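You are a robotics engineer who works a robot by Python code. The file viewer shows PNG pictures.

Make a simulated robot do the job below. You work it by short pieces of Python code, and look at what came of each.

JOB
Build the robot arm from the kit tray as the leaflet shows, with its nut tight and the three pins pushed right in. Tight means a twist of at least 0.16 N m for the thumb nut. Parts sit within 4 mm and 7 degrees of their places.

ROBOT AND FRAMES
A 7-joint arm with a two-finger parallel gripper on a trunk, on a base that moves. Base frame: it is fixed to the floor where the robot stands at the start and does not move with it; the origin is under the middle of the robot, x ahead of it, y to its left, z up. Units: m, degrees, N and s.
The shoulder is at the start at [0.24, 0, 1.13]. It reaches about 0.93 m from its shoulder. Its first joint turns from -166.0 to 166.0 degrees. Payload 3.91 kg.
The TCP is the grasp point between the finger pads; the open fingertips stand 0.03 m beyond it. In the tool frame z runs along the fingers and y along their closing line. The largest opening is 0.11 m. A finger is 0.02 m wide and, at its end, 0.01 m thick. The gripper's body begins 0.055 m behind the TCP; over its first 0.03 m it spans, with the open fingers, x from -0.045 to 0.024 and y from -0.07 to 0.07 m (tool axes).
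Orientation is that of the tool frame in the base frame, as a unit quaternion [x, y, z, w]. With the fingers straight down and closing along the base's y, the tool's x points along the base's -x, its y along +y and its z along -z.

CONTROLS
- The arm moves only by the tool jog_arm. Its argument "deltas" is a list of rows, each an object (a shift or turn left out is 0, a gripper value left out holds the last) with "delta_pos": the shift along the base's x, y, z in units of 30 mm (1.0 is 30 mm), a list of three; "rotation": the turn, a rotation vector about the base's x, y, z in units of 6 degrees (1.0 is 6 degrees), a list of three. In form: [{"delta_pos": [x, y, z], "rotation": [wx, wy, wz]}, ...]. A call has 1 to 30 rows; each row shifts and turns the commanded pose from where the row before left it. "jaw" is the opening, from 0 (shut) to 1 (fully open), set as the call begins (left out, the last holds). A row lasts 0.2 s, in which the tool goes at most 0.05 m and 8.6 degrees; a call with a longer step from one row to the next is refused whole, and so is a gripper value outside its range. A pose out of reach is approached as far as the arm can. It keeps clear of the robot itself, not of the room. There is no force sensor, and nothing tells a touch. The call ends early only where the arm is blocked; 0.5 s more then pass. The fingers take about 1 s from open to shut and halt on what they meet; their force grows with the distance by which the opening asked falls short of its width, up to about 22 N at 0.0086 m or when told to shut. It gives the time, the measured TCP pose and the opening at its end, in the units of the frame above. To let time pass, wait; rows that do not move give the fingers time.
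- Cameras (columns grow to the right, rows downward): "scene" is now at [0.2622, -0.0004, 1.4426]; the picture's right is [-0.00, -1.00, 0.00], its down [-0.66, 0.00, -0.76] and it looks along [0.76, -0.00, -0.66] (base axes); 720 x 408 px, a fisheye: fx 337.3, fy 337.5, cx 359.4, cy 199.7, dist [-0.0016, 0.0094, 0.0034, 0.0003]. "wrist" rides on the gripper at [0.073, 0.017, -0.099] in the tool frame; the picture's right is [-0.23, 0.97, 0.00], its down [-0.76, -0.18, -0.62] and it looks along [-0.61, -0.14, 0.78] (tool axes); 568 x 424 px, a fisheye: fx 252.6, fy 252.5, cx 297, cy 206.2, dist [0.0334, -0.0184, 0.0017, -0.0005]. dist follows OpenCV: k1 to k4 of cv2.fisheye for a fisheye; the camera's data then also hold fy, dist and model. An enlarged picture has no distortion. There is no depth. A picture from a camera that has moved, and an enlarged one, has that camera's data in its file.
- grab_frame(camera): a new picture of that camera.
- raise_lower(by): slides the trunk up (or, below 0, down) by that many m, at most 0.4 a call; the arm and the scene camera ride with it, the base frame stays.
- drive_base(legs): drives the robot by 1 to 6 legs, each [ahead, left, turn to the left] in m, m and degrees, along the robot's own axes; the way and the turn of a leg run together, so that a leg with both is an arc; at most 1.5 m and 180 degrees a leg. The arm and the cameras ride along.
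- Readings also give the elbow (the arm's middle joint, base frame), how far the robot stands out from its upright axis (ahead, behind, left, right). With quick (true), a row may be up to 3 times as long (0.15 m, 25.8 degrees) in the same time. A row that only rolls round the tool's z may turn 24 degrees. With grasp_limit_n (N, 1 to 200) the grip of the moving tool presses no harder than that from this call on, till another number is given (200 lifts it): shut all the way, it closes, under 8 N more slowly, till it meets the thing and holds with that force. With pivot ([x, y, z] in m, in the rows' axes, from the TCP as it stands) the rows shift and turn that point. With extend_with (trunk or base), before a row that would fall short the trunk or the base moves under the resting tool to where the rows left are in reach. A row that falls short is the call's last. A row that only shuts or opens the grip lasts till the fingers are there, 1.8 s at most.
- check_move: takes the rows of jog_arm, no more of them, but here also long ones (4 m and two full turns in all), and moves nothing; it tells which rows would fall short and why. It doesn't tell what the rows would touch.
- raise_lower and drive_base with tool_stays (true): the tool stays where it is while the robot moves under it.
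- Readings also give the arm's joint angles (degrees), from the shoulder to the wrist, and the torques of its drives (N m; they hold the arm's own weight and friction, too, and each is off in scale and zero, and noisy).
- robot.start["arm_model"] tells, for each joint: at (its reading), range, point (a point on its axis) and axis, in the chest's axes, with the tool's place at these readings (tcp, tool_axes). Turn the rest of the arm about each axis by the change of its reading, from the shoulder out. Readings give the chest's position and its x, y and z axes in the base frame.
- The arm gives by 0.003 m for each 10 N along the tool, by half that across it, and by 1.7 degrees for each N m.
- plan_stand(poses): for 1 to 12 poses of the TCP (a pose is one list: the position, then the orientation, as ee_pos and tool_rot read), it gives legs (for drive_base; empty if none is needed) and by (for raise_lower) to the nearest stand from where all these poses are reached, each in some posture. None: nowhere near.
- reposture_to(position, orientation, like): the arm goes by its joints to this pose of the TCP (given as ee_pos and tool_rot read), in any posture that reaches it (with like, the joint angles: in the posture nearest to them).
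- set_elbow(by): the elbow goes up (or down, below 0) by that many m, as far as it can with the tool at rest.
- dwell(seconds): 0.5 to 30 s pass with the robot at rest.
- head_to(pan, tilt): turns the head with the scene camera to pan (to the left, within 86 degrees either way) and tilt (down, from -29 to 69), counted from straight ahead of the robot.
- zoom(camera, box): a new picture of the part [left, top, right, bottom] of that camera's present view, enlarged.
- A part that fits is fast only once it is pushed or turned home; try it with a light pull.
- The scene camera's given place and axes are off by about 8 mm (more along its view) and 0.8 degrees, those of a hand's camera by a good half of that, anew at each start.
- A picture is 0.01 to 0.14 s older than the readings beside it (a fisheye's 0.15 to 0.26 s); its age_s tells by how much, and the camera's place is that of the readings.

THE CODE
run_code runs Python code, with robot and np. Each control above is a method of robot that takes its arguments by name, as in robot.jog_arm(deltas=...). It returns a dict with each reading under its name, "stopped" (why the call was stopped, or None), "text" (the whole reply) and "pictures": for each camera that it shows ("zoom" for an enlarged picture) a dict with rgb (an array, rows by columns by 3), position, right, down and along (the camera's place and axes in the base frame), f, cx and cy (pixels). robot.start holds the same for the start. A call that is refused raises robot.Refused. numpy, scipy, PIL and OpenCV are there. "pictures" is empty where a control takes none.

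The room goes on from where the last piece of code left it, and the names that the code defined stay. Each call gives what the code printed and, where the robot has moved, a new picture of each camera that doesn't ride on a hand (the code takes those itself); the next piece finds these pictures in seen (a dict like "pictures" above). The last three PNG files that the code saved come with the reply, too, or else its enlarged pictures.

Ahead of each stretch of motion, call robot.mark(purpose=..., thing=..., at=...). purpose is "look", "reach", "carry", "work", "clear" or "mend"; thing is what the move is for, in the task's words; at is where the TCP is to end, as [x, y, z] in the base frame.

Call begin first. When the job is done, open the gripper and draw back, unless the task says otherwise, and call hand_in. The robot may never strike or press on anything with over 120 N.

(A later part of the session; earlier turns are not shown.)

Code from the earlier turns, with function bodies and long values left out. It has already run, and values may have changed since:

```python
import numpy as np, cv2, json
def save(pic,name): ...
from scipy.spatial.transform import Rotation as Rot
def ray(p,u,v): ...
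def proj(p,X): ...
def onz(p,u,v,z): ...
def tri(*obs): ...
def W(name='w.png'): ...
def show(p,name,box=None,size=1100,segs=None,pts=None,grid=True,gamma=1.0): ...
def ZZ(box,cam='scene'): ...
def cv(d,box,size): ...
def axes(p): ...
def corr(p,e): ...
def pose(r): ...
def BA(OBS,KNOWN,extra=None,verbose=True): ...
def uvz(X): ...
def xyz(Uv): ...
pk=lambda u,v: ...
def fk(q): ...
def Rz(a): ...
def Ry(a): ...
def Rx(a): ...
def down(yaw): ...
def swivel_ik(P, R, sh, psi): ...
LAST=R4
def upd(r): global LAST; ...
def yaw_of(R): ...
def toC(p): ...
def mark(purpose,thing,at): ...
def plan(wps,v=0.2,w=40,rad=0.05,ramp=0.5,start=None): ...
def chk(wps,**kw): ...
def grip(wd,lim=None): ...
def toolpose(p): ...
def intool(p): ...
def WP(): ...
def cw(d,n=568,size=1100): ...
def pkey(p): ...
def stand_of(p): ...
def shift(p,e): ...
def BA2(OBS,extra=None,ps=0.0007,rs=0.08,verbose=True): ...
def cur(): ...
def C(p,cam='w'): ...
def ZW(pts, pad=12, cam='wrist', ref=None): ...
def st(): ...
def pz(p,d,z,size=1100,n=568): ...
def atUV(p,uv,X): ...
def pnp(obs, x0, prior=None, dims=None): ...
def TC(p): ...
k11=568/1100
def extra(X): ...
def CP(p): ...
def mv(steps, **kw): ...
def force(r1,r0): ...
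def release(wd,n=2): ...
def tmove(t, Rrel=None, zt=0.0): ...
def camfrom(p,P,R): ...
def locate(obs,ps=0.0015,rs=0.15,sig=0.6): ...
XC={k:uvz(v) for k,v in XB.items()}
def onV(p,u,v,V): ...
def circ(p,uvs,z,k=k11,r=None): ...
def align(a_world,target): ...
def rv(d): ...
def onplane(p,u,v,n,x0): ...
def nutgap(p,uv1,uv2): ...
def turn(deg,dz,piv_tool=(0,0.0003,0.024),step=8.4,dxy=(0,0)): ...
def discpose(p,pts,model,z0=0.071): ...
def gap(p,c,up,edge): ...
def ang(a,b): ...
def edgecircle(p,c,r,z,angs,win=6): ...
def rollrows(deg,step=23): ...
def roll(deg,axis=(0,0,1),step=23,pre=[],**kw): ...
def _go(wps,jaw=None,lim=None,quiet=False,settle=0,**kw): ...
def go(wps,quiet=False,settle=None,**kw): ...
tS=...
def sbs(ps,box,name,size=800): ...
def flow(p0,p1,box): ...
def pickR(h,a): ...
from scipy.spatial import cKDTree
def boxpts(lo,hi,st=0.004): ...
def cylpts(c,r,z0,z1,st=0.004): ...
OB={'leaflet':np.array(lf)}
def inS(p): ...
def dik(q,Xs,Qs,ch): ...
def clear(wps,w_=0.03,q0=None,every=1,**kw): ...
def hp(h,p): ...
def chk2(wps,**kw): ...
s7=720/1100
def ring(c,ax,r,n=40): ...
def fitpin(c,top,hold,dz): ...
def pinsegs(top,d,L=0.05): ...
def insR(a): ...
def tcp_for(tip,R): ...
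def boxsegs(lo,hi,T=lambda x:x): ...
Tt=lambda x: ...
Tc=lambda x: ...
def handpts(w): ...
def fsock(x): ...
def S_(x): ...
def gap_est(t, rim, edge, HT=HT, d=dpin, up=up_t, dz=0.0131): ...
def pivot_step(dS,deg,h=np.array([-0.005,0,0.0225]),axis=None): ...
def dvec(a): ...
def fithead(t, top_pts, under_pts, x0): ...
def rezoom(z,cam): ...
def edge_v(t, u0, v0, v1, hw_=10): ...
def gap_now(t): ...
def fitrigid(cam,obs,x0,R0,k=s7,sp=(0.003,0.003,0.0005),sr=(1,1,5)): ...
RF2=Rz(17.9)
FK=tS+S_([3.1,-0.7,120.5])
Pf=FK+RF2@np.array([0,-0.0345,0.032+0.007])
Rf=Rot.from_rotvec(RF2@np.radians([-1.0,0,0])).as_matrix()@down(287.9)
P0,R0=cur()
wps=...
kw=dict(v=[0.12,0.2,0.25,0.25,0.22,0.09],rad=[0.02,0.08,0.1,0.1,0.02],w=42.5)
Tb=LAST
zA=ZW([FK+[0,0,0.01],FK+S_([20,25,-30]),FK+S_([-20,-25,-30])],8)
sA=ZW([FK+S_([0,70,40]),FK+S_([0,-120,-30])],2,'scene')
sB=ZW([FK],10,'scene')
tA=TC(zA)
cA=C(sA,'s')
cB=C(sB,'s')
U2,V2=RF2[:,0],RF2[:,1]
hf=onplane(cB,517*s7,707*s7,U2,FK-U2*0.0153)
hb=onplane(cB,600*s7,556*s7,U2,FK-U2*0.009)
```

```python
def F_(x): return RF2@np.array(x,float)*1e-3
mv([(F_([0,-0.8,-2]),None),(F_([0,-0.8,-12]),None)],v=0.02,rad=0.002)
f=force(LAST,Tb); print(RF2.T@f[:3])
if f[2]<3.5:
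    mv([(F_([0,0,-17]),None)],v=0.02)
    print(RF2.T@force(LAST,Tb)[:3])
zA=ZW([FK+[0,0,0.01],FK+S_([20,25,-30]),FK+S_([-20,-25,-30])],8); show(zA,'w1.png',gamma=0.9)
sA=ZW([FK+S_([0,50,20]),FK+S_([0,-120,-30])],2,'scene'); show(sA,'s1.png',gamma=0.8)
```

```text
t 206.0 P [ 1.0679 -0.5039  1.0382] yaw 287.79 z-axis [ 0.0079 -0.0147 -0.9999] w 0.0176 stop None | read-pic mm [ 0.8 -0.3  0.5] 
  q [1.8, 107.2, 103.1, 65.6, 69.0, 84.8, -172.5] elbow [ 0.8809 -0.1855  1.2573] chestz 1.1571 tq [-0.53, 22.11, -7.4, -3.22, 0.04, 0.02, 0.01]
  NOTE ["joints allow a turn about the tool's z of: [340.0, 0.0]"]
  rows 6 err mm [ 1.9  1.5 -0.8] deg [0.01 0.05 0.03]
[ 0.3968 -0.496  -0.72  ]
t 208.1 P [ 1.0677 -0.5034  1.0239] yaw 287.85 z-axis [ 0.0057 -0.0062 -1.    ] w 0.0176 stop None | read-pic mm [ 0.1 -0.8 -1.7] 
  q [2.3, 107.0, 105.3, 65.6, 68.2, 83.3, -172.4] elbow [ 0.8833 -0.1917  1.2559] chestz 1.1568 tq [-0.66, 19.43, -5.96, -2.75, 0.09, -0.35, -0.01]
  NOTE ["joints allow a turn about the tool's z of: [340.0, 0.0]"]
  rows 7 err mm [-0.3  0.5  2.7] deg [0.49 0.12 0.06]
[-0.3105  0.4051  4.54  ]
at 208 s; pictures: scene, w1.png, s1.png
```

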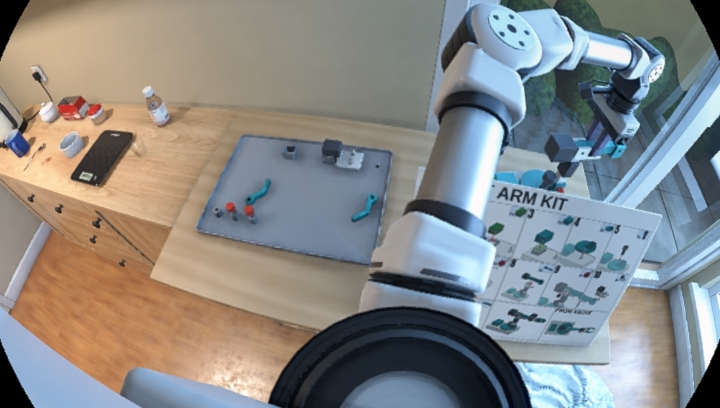

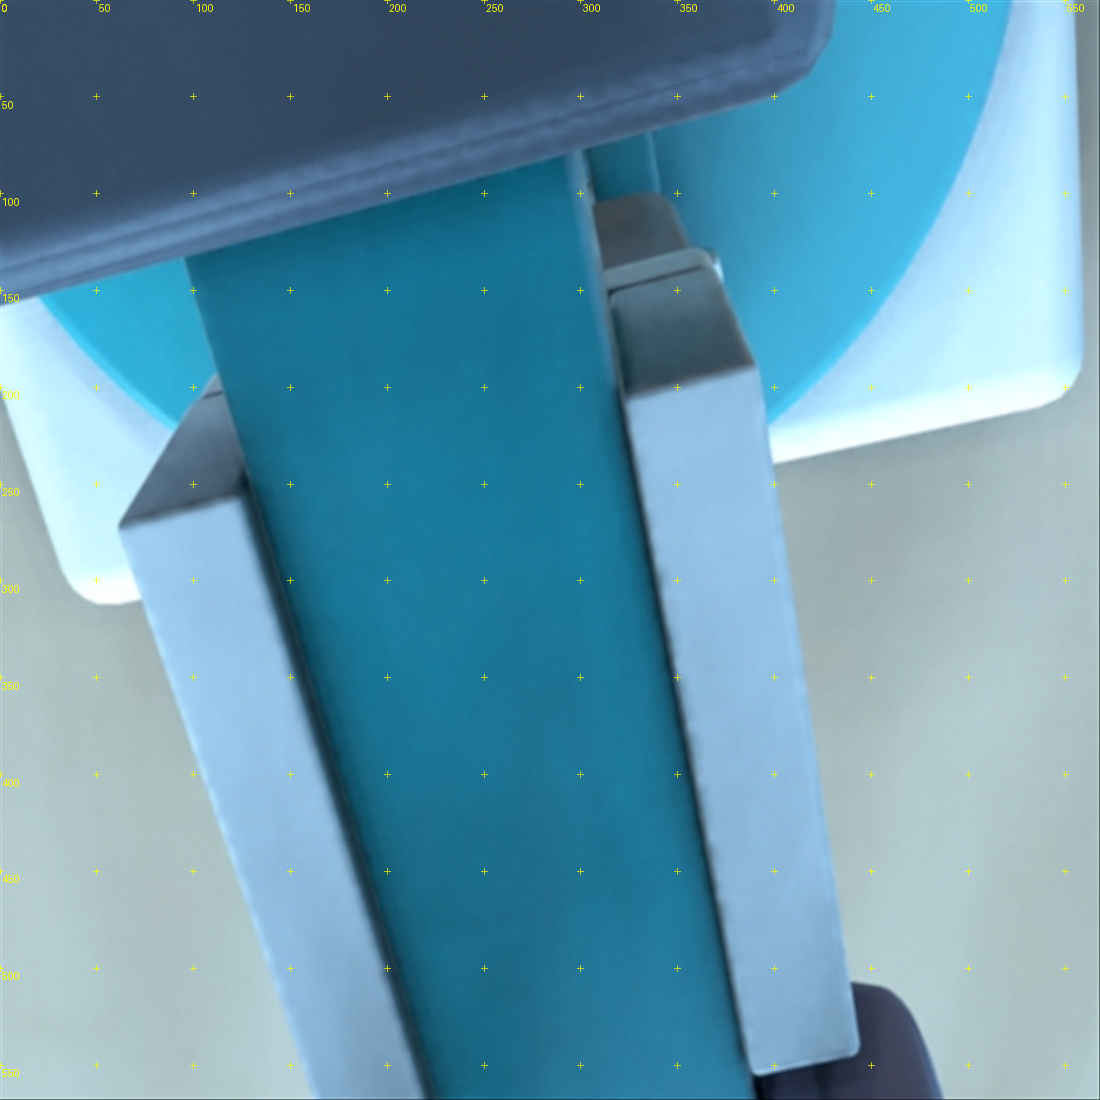

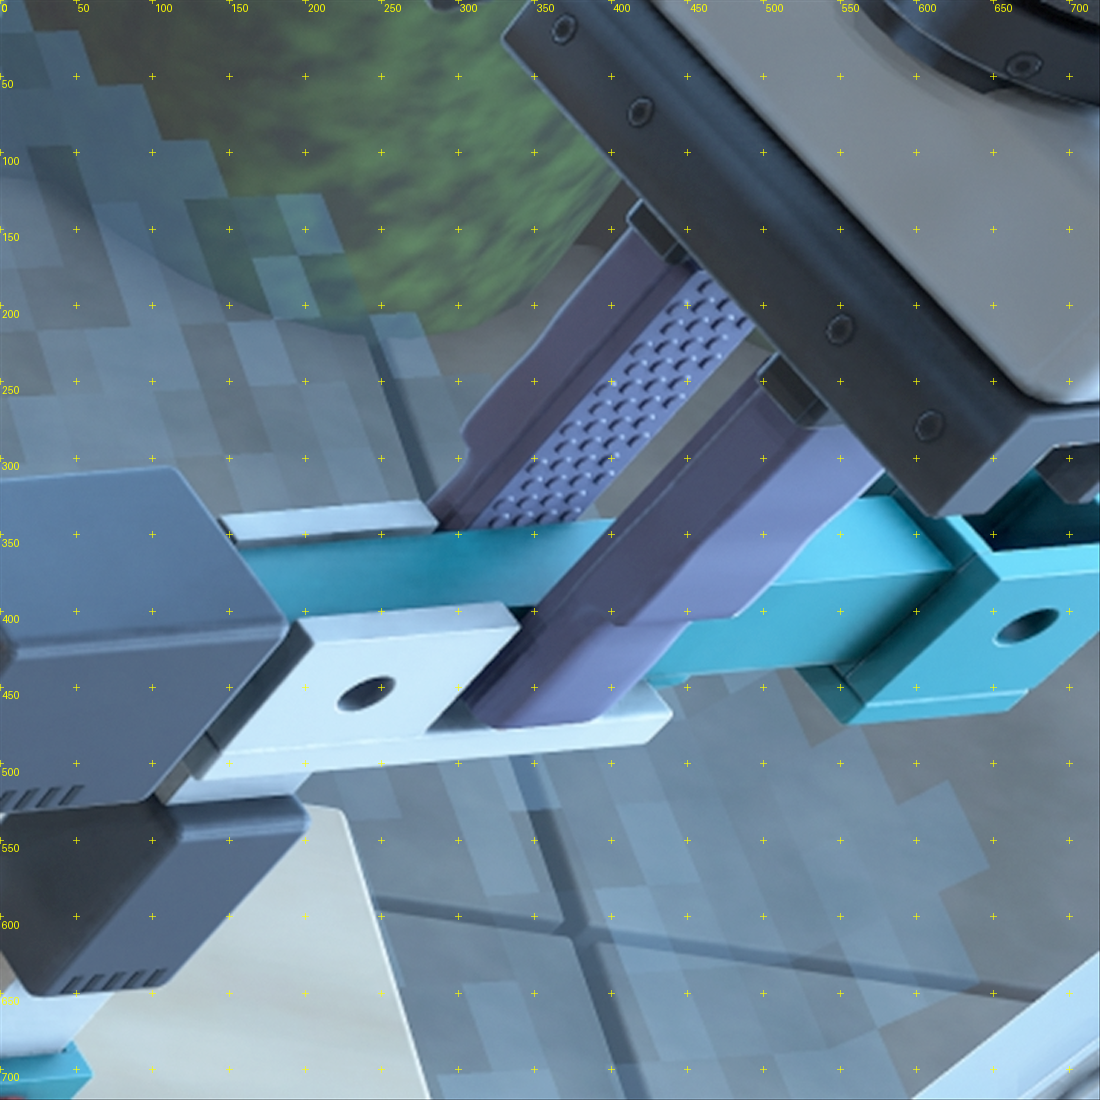

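```python
cA=C(sA,'s')
for nm,uv,off in [('beam bot',(680,677),0.009),('beam bot R',(835,664),0.009),('beam top M',(775,586),0.009),('beam top R',(950,570),0.009),('beam rear top L',(250,548),-0.009),('beam rear top',(430,533),-0.009),('beam rear top',(605,518),-0.009),('beam rear top R',(885,494),-0.009),('cheek top L',(240,540),-0.0095),('cheek top R',(438,524),-0.0095),('shelf L',(215,753),0.0153),('shelf R',(672,714),0.0153),('fork hole',(366,693),0.0153),('sock hole',(1027,626),0.0153),('fork FL',(313,641),0.0153),('fork FR',(520,623),0.0153)]:
    print(nm,(RF2.T@(onplane(cA,uv[0]*s7,uv[1]*s7,U2,FK-U2*off)-FK)*1e3).round(1))
show(cA,'s1.png',box=[370,390,500,500],gamma=0.8)
show(cA,'s2.png',box=[130,300,360,500],gamma=0.8)
tA=TC(zA)
for zt in (0.008,0.010,0.012):
    q=np.array([onz(tA,u*k11,v*k11,zt) for u,v in [(119,526),(757,365),(860,1055),(755,1077),(624,402),(243,497)]]); print(zt,(q[:,:2]*1e3).round(2).tolist())
```

```text
beam bot [ -9.  -70.2 -23.6]
beam bot R [ -9.  -98.6 -23.6]
beam top M [ -9.  -70.8  -1.8]
beam top R [  -9.  -101.6   -1.4]
beam rear top L [ 9.  12.  -1.5]
beam rear top [  9.  -20.   -1.4]
beam rear top [  9.  -51.3  -1.2]
beam rear top R [   9.  -101.5   -0.9]
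cheek top L [ 9.5 14.5  0.2]
cheek top R [  9.5 -20.7   0.1]
shelf L [-15.3  16.1 -25.9]
shelf R [-15.3 -66.5 -25.8]
fork hole [-15.3  -2.7 -13.2]
sock hole [ -15.3 -118.3  -10.2]
fork FL [-15.3  16.1   1.3]
fork FR [-15.3 -19.7   1.5]
0.008 [[51.18, -14.67], [51.15, 15.39], [16.19, 15.31], [16.13, 9.46], [51.02, 9.33], [51.08, -8.63]]
0.01 [[50.79, -15.2], [50.76, 15.47], [15.08, 15.4], [15.03, 9.43], [50.63, 9.29], [50.69, -9.03]]
0.012 [[50.4, -15.72], [50.37, 15.56], [13.98, 15.48], [13.92, 9.39], [50.23, 9.25], [50.29, -9.44]]
at 208 s; pictures: s1.png, s2.png
```

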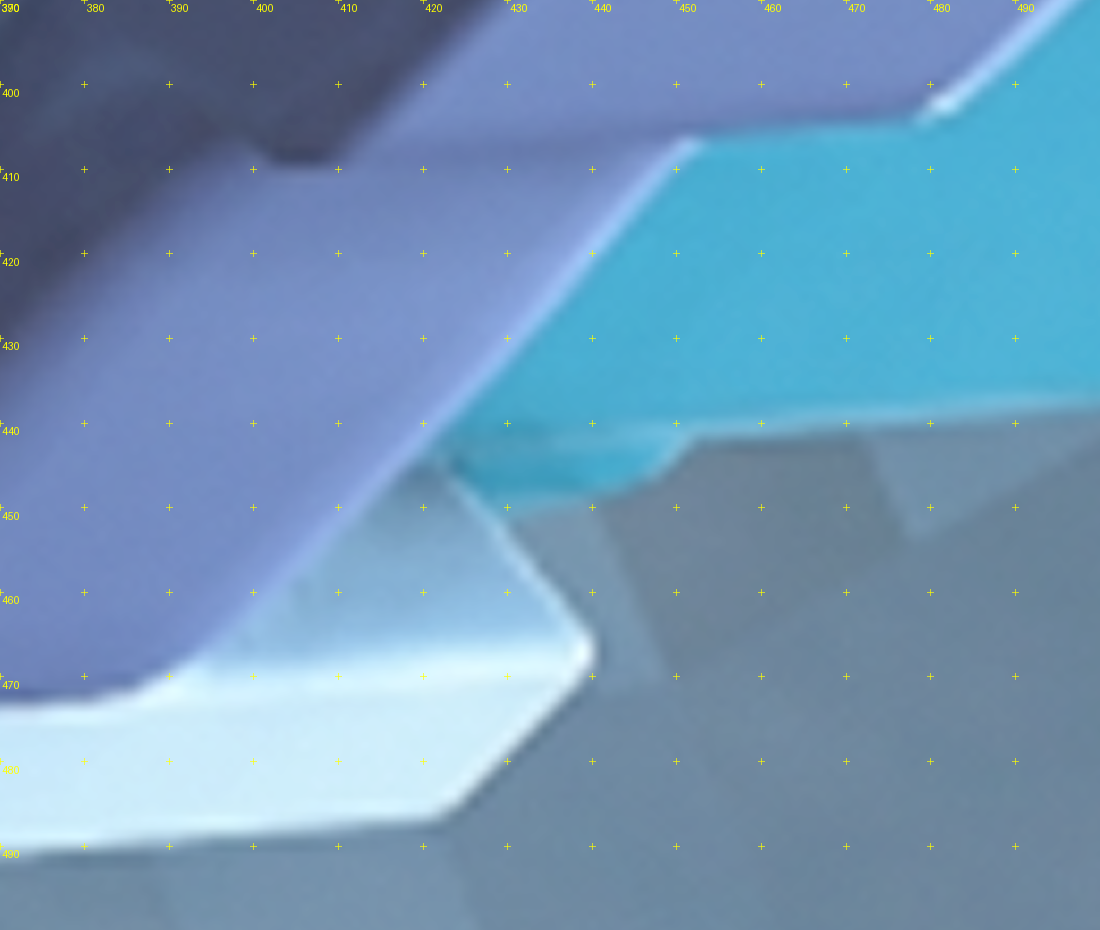

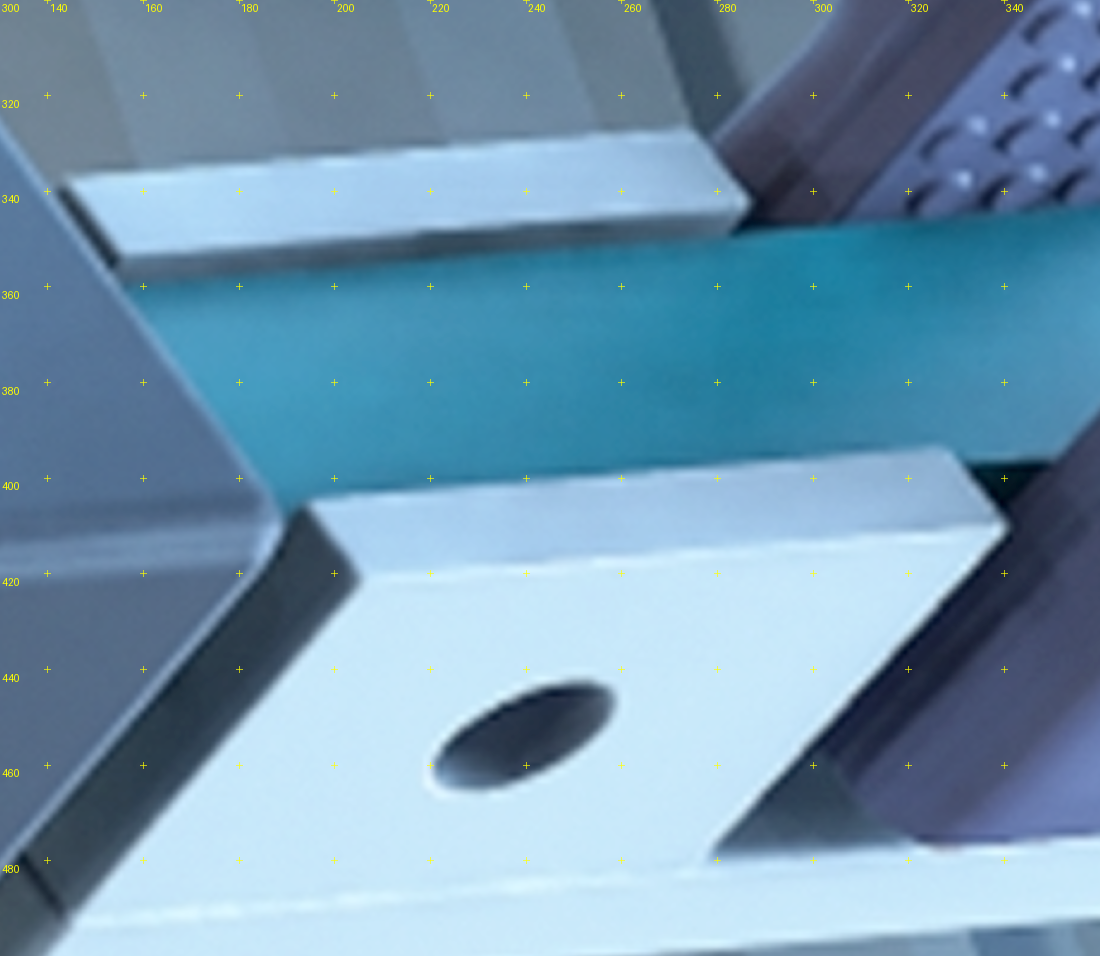

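```python
mark('clear','beam',[1.067,-0.504,1.085])
upd(robot.jog_arm(deltas=[{'delta_pos':[0,0,0.035]},{},{},{}],jaw=0.030/0.11)); st()
sA=ZW([FK+S_([0,50,20]),FK+S_([0,-120,-30])],2,'scene'); show(sA,'s1.png',gamma=0.8)
zA=ZW([FK+[0,0,0.01],FK+S_([20,25,-30]),FK+S_([-20,-25,-30])],8); show(zA,'w1.png',gamma=0.9)
def inF(p): return FK+np.array(p)@RF2.T
OB['beam']=inF(np.vstack([boxpts([-.009,-.10,-.026],[.009,.03,-.002],.003),boxpts([-.02,.03,-.036],[.02,.078,.008],.003),boxpts([-.0153,-.1305,-.034],[.0153,-.10,.002],.003)]))
OB['column']=inF(np.vstack([boxpts([-.0153,-.0153,-.15],[.0153,.0153,-.12],.002),boxpts([-.014,-.014,-.093],[.014,.014,-.045],.002),boxpts([-.0153,-.018,-.033],[.0153,.018,0],.002),boxpts([-.0153,-.064,-.033],[.0153,.018,-.026],.002)]))
KD={k:cKDTree(v) for k,v in OB.items()}
Hf2=inF([-0.0153,0,-0.0142])
for a_ in (5,8,11,14):
    d,u=dvec(a_); ht=np.array([-0.0093,0,0.0225])-d*0.010
    HELD=np.vstack([np.array([s[0] for s in ring(ht+d*l,d,0.009 if l<0.0141 else 0.004,12)]) for l in np.linspace(0,0.05,26)])
    R=RF2@Ry(-a_)@down(0); H=handpts(0.0175)
    for s in (0.042,0.0):
        P=Hf2-U2*s-R@(ht+d*0.014)
        print(a_,s,P.round(3),[(hn,kn,round(KD[kn].query(P+H[hn]@R.T)[0].min()*1e3)) for hn,kn in [('cam','leaflet'),('body','leaflet'),('box','column'),('fing','beam'),('fing','column')]])
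```

```text
t 209.0 P [ 1.0692 -0.5036  1.022 ] yaw 287.84 z-axis [ 0.008  -0.0134 -0.9999] w 0.0297 stop None | read-pic mm [ 0.1 -0.9  0.2] 
  q [2.1, 106.9, 105.2, 65.8, 68.3, 82.8, -172.4] elbow [ 0.8836 -0.1905  1.2523] chestz 1.1567 tq [-1.0, 21.46, -7.17, -2.96, 0.03, -0.1, -0.04]
  NOTE ["joints allow a turn about the tool's z of: [340.0, 0.0]"]
5 0.042 [ 0.989 -0.495  1.02 ] [('cam', 'leaflet', 45), ('body', 'leaflet', 85), ('box', 'column', 68), ('fing', 'beam', 42), ('fing', 'column', 45)]
5 0.0 [ 1.029 -0.482  1.02 ] [('cam', 'leaflet', 75), ('body', 'leaflet', 124), ('box', 'column', 64), ('fing', 'beam', 3), ('fing', 'column', 3)]
8 0.042 [ 0.988 -0.495  1.019] [('cam', 'leaflet', 37), ('body', 'leaflet', 80), ('box', 'column', 71), ('fing', 'beam', 42), ('fing', 'column', 45)]
8 0.0 [ 1.028 -0.483  1.019] [('cam', 'leaflet', 66), ('body', 'leaflet', 120), ('box', 'column', 64), ('fing', 'beam', 3), ('fing', 'column', 3)]
11 0.042 [ 0.987 -0.496  1.019] [('cam', 'leaflet', 29), ('body', 'leaflet', 75), ('box', 'column', 73), ('fing', 'beam', 41), ('fing', 'column', 45)]
11 0.0 [ 1.027 -0.483  1.019] [('cam', 'leaflet', 58), ('body', 'leaflet', 114), ('box', 'column', 64), ('fing', 'beam', 4), ('fing', 'column', 3)]
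14 0.042 [ 0.986 -0.496  1.018] [('cam', 'leaflet', 21), ('body', 'leaflet', 70), ('box', 'column', 76), ('fing', 'beam', 41), ('fing', 'column', 44)]
14 0.0 [ 1.026 -0.483  1.018] [('cam', 'leaflet', 50), ('body', 'leaflet', 108), ('box', 'column', 65), ('fing', 'beam', 4), ('fing', 'column', 2)]
at 209 s; pictures: scene, s1.png, w1.png
```

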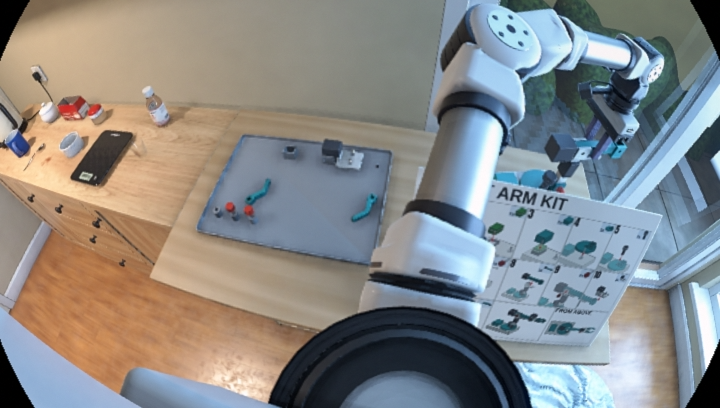

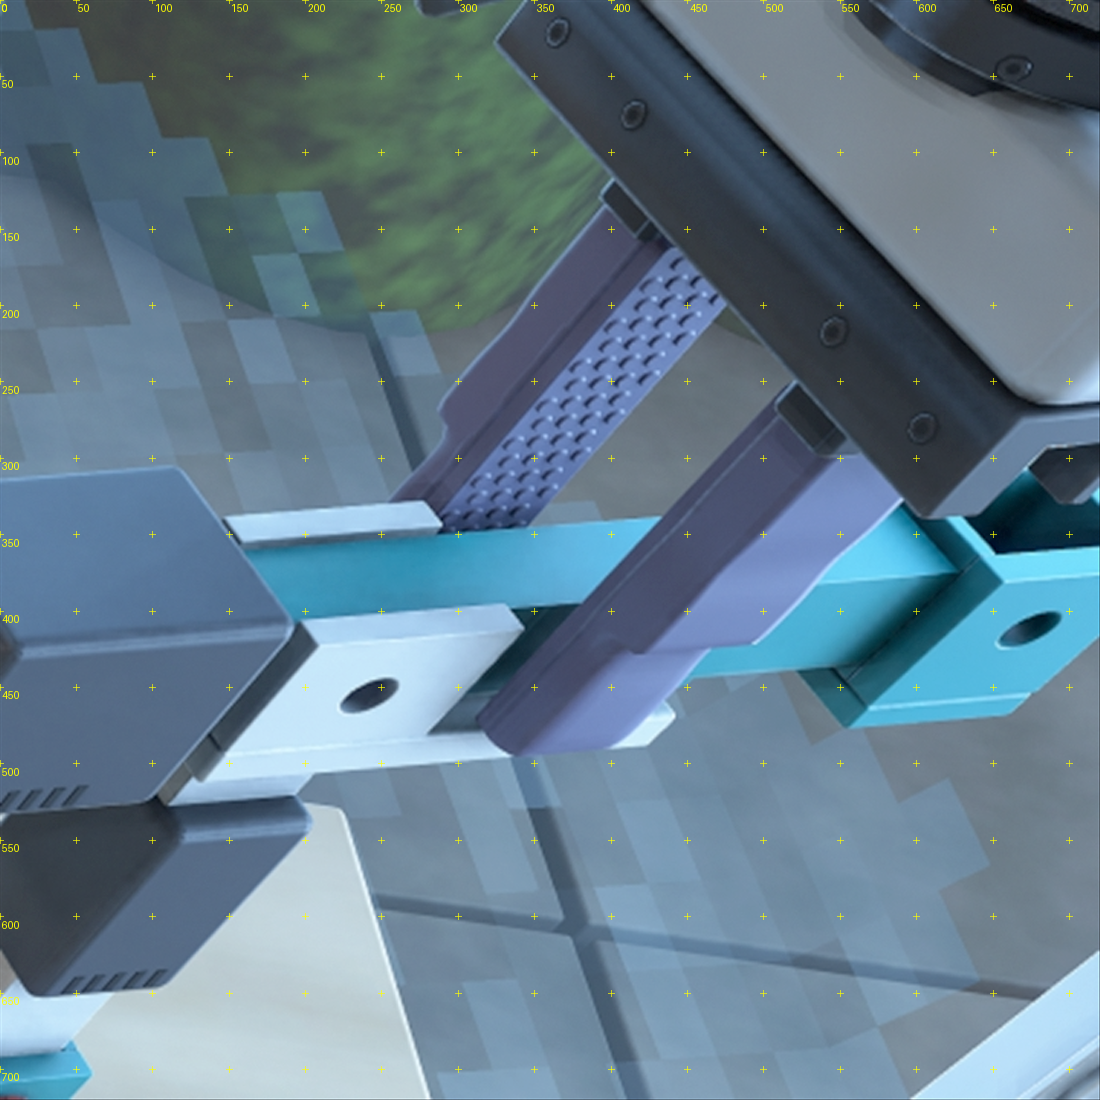

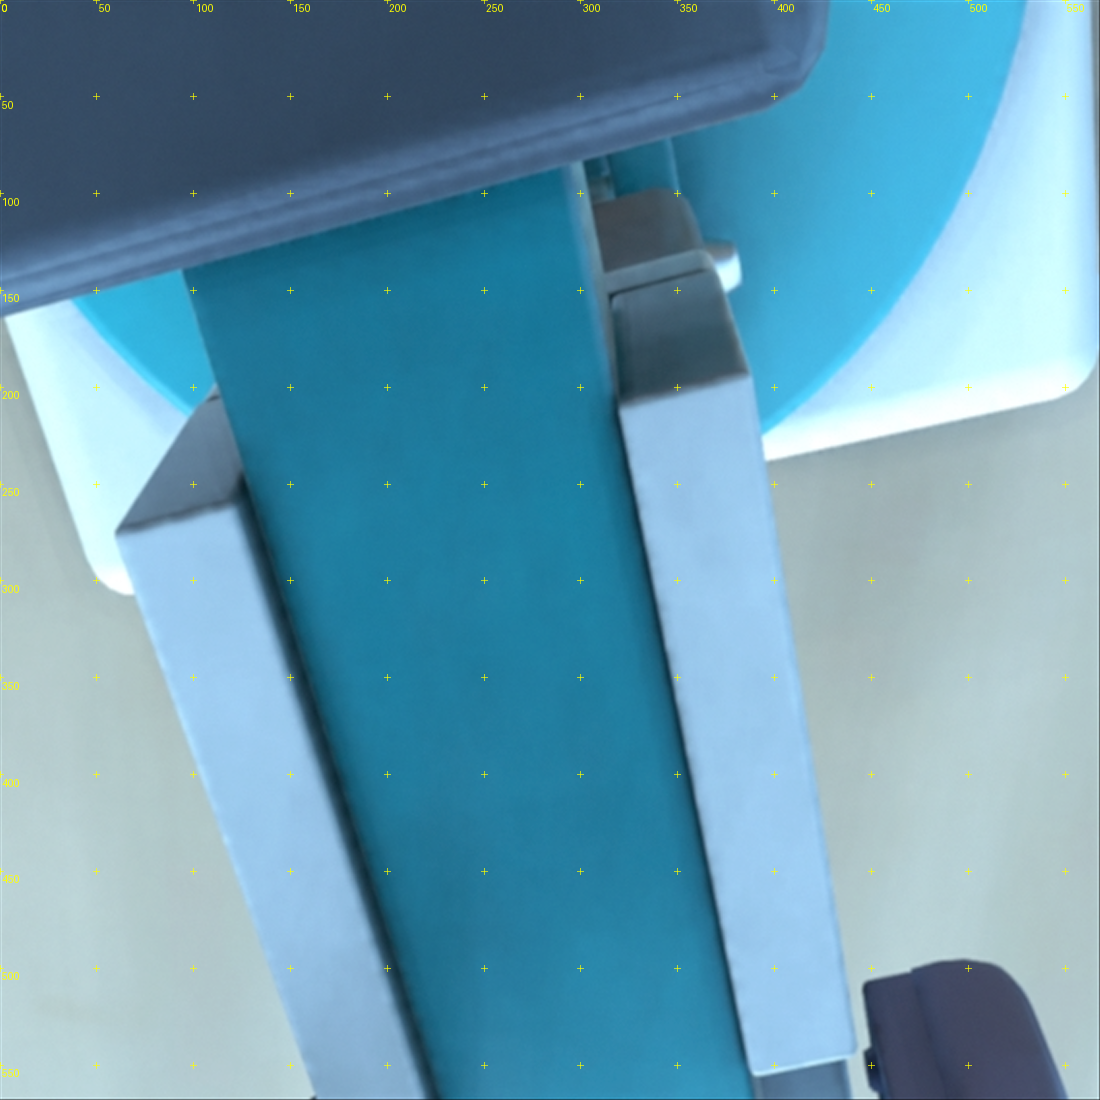

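```python
sB=ZW([FK+F_([0,-20,-20])],5,'scene'); cB=C(sB,'s'); uv=proj(cB,[FK+F_([-9,-25,-22])])[0]
show(cB,'s1.png',box=[uv[0]-90,uv[1]-90,uv[0]+110,uv[1]+70],gamma=0.6)
HELD=None; OBs=dict(KD)
a2=11
for h_ in (-45,-55,-65):
    d,u=dvec(a2); ht=np.array([-0.0093,0,0.0225])-d*0.010
    Rp=pickR(h_,a2); Pg=XC['p2']+[0.002,-0.002,0.004]-Rp@ht; Ppre=Pg-Rp[:,2]*0.035+[0,0,0.010]
    P0,R0=cur()
    wps=[(P0+[0,0,0.075],R0),([1.02,-0.2,1.11],hp(60,5)),([0.98,0.14,1.02],hp(h_+40,35)),([0.87,0.27,0.95],hp(h_+10,65)),(Ppre,Rp)]
    print(h_,Pg,Pg-Rp[:,2]*0.205,chk2(wps+[(Pg,Rp),(Pg+[0,0,0.04],Rp)],v=0.3,w=55,rad=0.08))
```

```text
-45 [0.8412 0.2411 0.8762] [0.6989 0.3834 0.9154] (22, 'every row is in reach')
-55 [0.8439 0.2434 0.8762] [0.7285 0.4082 0.9154] (23, 'every row is in reach')
-65 [0.847  0.2452 0.8762] [0.7619 0.4276 0.9154] (24, 'every row is in reach')
at 209 s; pictures: scene, s1.png
```

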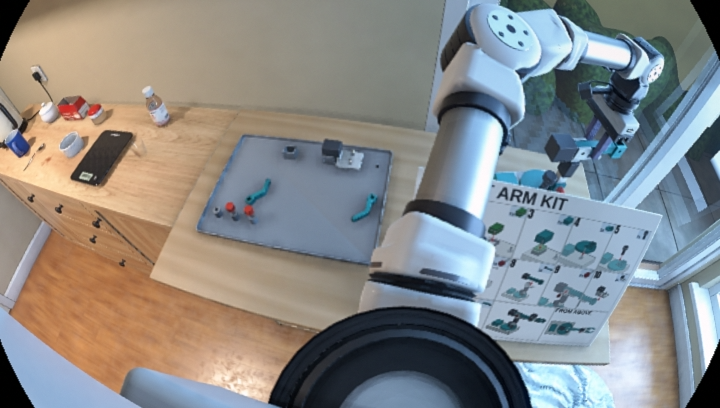

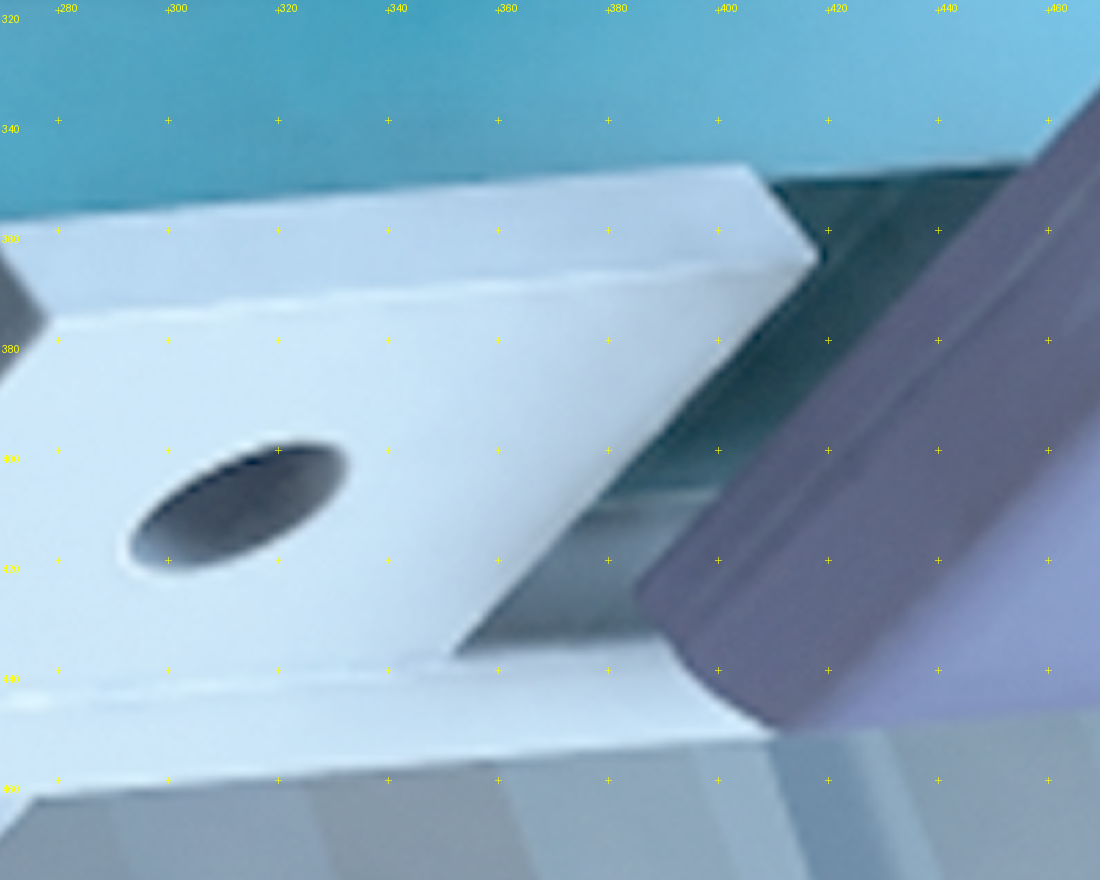

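```python
h_=-45; dpin,upin=dvec(a2); HT=np.array([-0.0093,0,0.0225])-dpin*0.010
Rp=pickR(h_,a2); Pg=XC['p2']+[0.002,-0.002,0.0045]-Rp@HT; Ppre=Pg-Rp[:,2]*0.03+[0,0,0.006]
P0,R0=cur()
wps=[(P0+[0,0,0.065],R0),([1.02,-0.2,1.11],hp(60,5)),([0.98,0.14,1.02],hp(h_+40,35)),([0.87,0.27,0.95],hp(h_+10,65)),(Ppre,Rp)]
kw=dict(v=[0.12,0.25,0.25,0.22,0.15],rad=[0.015,0.1,0.1,0.06])
print(chk2(wps,**kw))
mark('reach','second pin',Pg)
go(wps,jaw=0.032,**kw)
p2=XC['p2']+[0.002,-0.002,0.0045]
zA=ZW([p2+[0,0,0.005],p2-[0,0,0.05]],15); cA=C(zA,'w'); show(cA,'w1.png',segs=pinsegs(p2,[0,0,-1]),grid=False)
P,R=cur(); w2=LAST['width']/2+0.0004
sA=ZW([p2+[0,0,0.005],p2-[0,0,0.05]],15,'scene'); cs=C(sA,'s'); show(cs,'s1.png',pts=[P+R@np.array(t) for t in ([0.0093,-w2,0.03],[-0.0093,-w2,0.03],[0.0093,w2,0.03])]+[p2])
sB=ZW([FK+S_([0,70,20]),FK+S_([0,-130,-30])],2,'scene'); show(sB,'s2.png',gamma=0.8)
```

```text
(28, 'every row is in reach')
t 215.4 P [0.8196 0.2602 0.8903] yaw 135.02 z-axis [ 0.6928 -0.6947 -0.1932] w 0.0317 stop None | read-pic mm [0.4 1.8 0.3] 
  q [-116.7, 52.1, 77.4, 76.6, 50.7, 90.0, 88.1] elbow [0.4414 0.1302 0.944 ] chestz 1.1566 tq [-0.57, 16.5, -6.44, 4.52, -1.14, -0.12, -0.06]
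  NOTE ["joints allow a turn about the tool's z of: [90.0, -310.0]"]
  rows 28 err mm [-0.8 -1.7  1.9] deg [-0.23  0.44  0.02]
at 215 s; pictures: scene, w1.png, s1.png, s2.png
```

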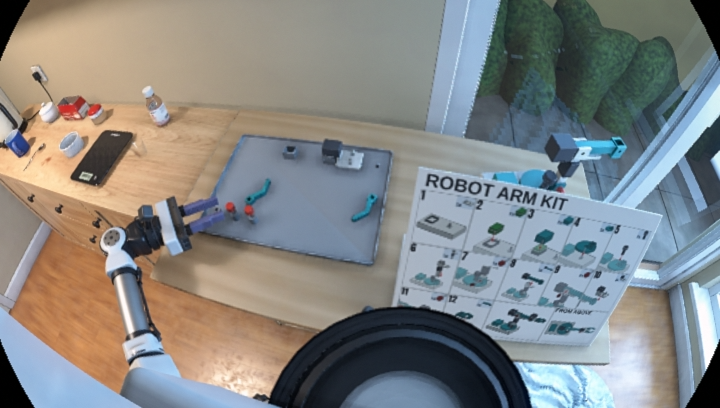

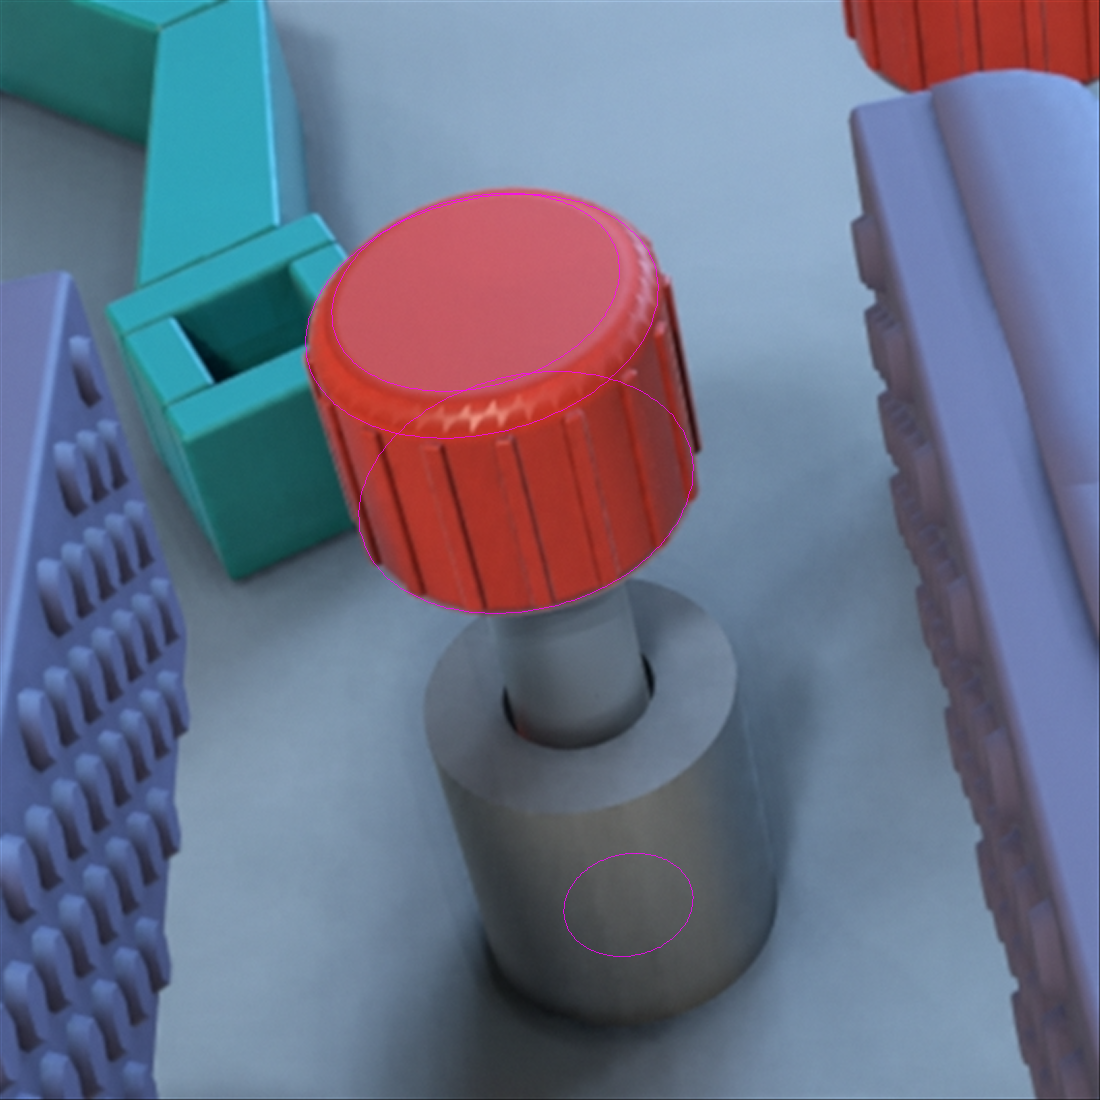

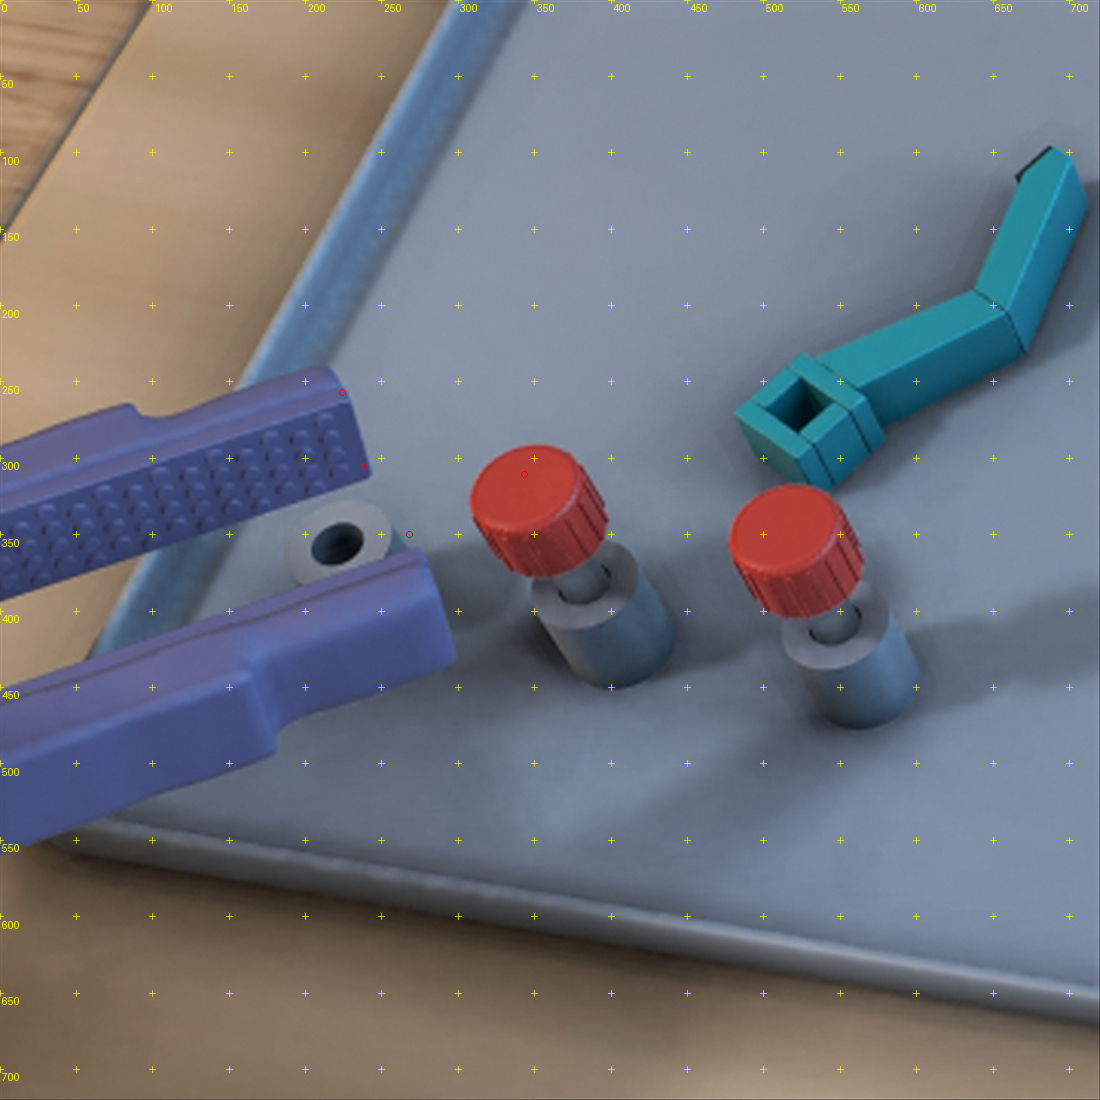

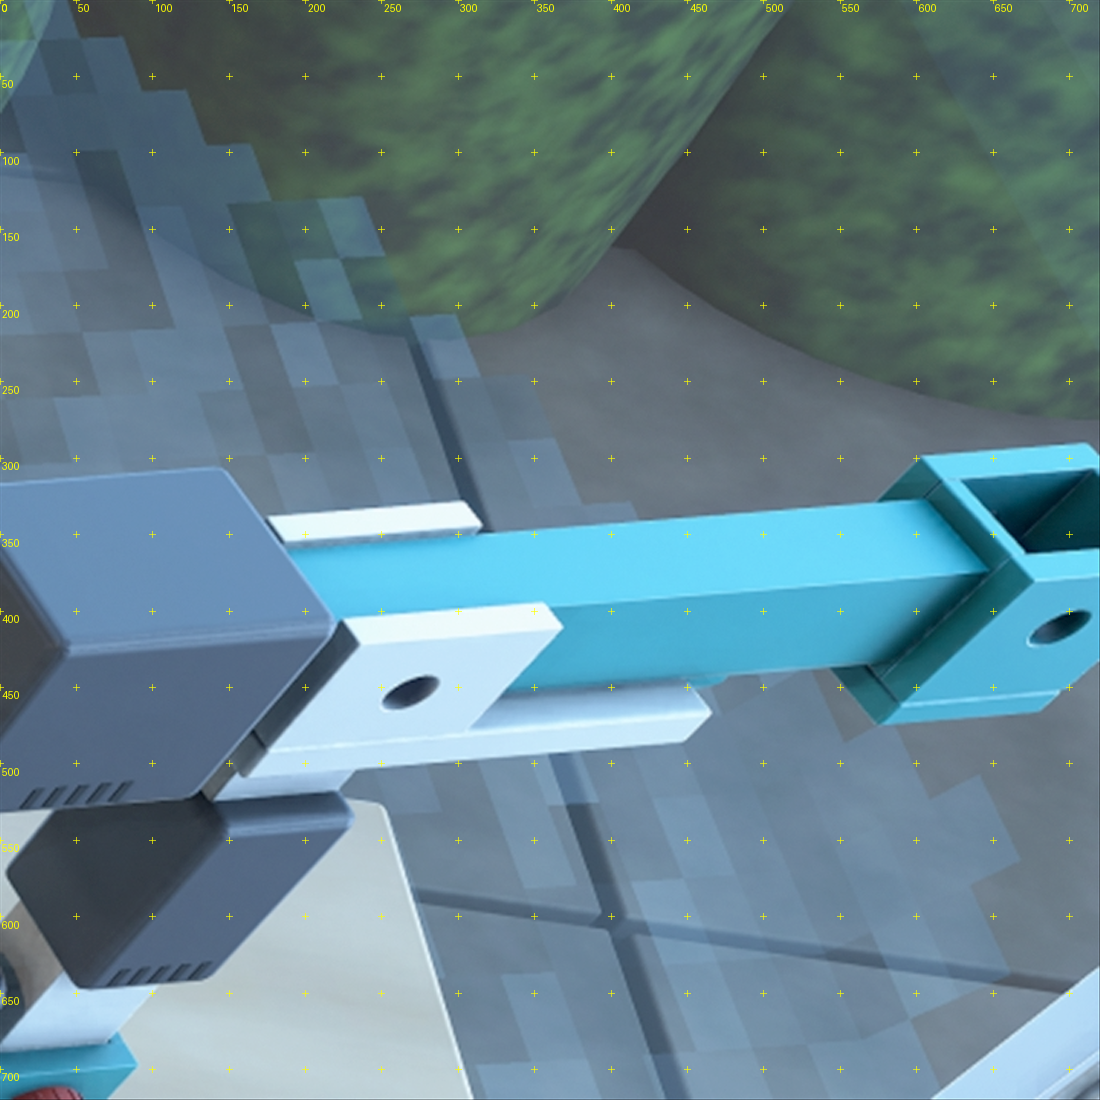

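```python
cB=C(sB,'s')
a,b,c_=0.0153,0.0094,0.018
obs=[([a,c_,0],(268,517)),([b,c_,0],(287,543)),([a,-c_,0],(463,500)),([b,-c_,0],(482,525)),([-b,c_,0],(341,620)),([-a,c_,0],(359,644)),([-b,-c_,0],(544,602)),([-a,-c_,0],(563,626)),
 ([-a,0,-0.0142],(411,693)),([-a,-c_,-0.026],(470,730)),([-a,-0.064,-0.026],(711,713)),([-a,-0.064,-0.033],(683,741)),([-a,c_,-0.033],(245,777))]
tF,RFs,rv_,res=fitrigid(cB,obs,FK+F_([0,-3,0]),RF2,sp=(0.003,0.003,0.0005),sr=(1.5,1.5,2)); print(RF2.T@(tF-FK)*1e3,rv_,res)
Tf=lambda x:tF+RFs@np.array(x)
sg=boxsegs([-.009,-.0997,-.026],[.009,.03,-.002],Tf)+boxsegs([-.0153,-.064,-.033],[.0153,.018,-.026],Tf)+ring(Tf([-a,-0.115,-0.011]),RFs[:,0],0.0044)
show(cB,'s1.png',box=[200,280,720,520],segs=sg,gamma=0.9,size=1500,grid=False)
show(cB,'s2.png',box=[280,400,520,510],gamma=1.3,size=1400)
```

```text
[ 0.1397 -4.025  -0.2788] [0.2224 0.3683 0.2898] [-1.4  0.3 -2.5 -1.9  0.5  1.4  0.5 -0.1  2.1 -1.4  2.9 -0.5  0.5 -0.1  1.5  0.7 -1.3  1.1 -5.7  3.   1.4 -1.1  1.4 -1.6 -0.2 -0.1]
at 215 s; pictures: s1.png, s2.png
```

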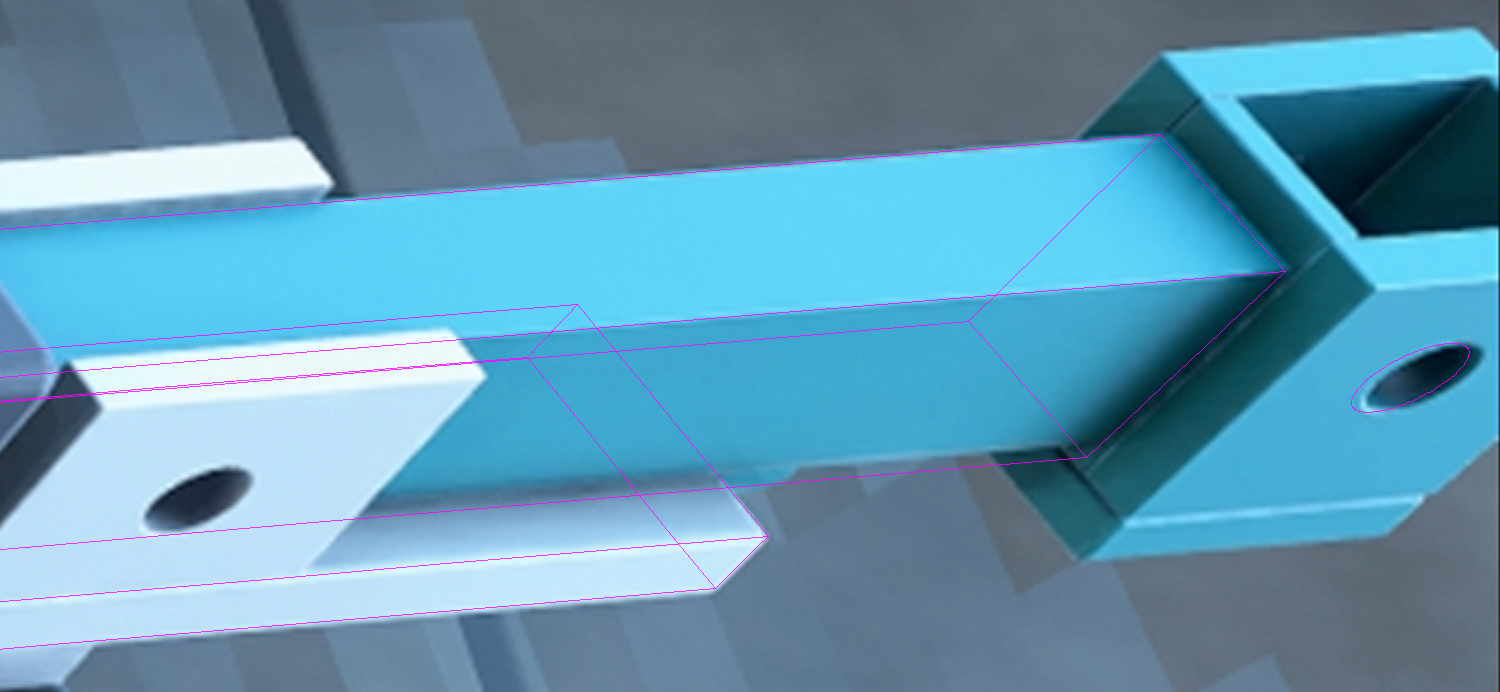

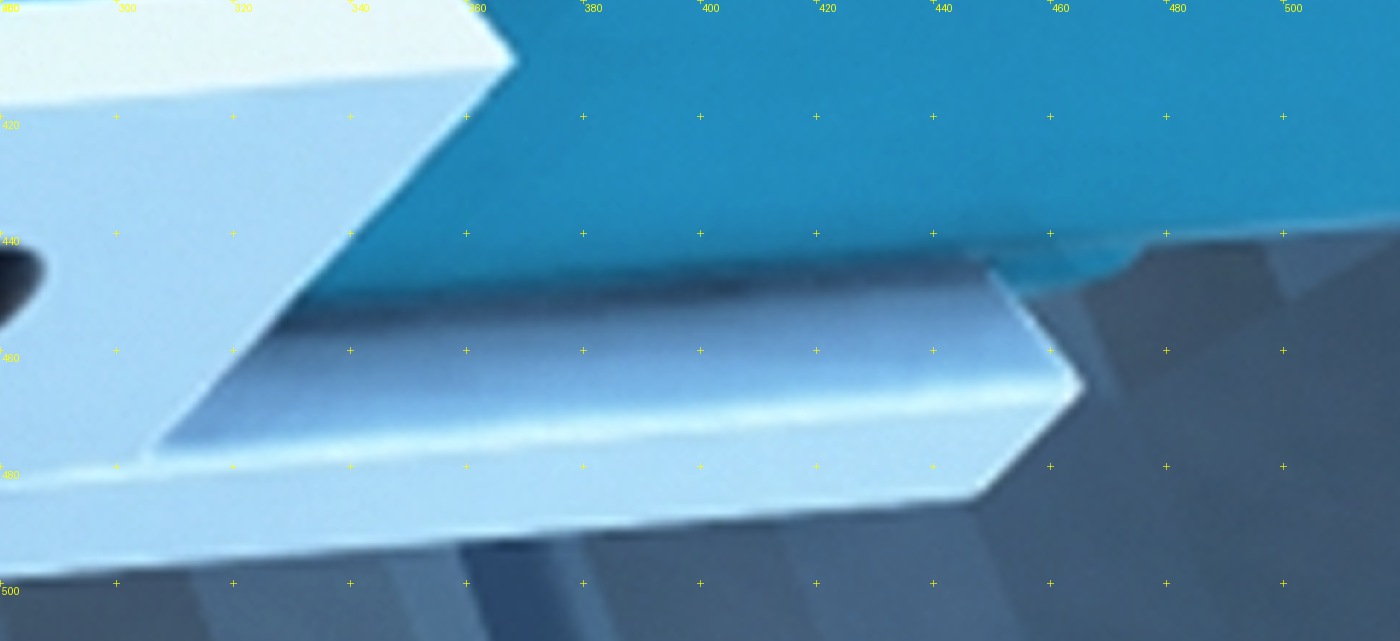

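```python
P,R=cur(); Pg=p2+[0,0,0.0003]-R@HT; print(Pg-P)
mv([(Pg-P,None)],v=0.07,settle=2)
zB=ZW([p2+[0,0,0.005],p2-[0,0,0.05]],22); tB=TC(zB); show(tB,'w1.png',segs=pinsegs(HT,dpin),grid=False)
```

```text
[ 0.0217 -0.0191 -0.0132]
t 216.9 P [0.8432 0.2394 0.8773] yaw 135.12 z-axis [ 0.6944 -0.6935 -0.1921] w 0.0317 stop None | read-pic mm [-1.7  2.8 -2.5] 
  q [-115.9, 50.0, 78.7, 78.3, 52.5, 87.1, 88.0] elbow [0.4463 0.1242 0.93  ] chestz 1.1566 tq [-0.78, 15.53, -6.52, 4.42, -1.23, -0.09, 0.0]
  NOTE ["joints allow a turn about the tool's z of: [90.0, -310.0]"]
  rows 5 err mm [ 2.  -1.7  0.2] deg [-0.01 -0.08  0.1 ]
at 217 s; pictures: scene, w1.png
```

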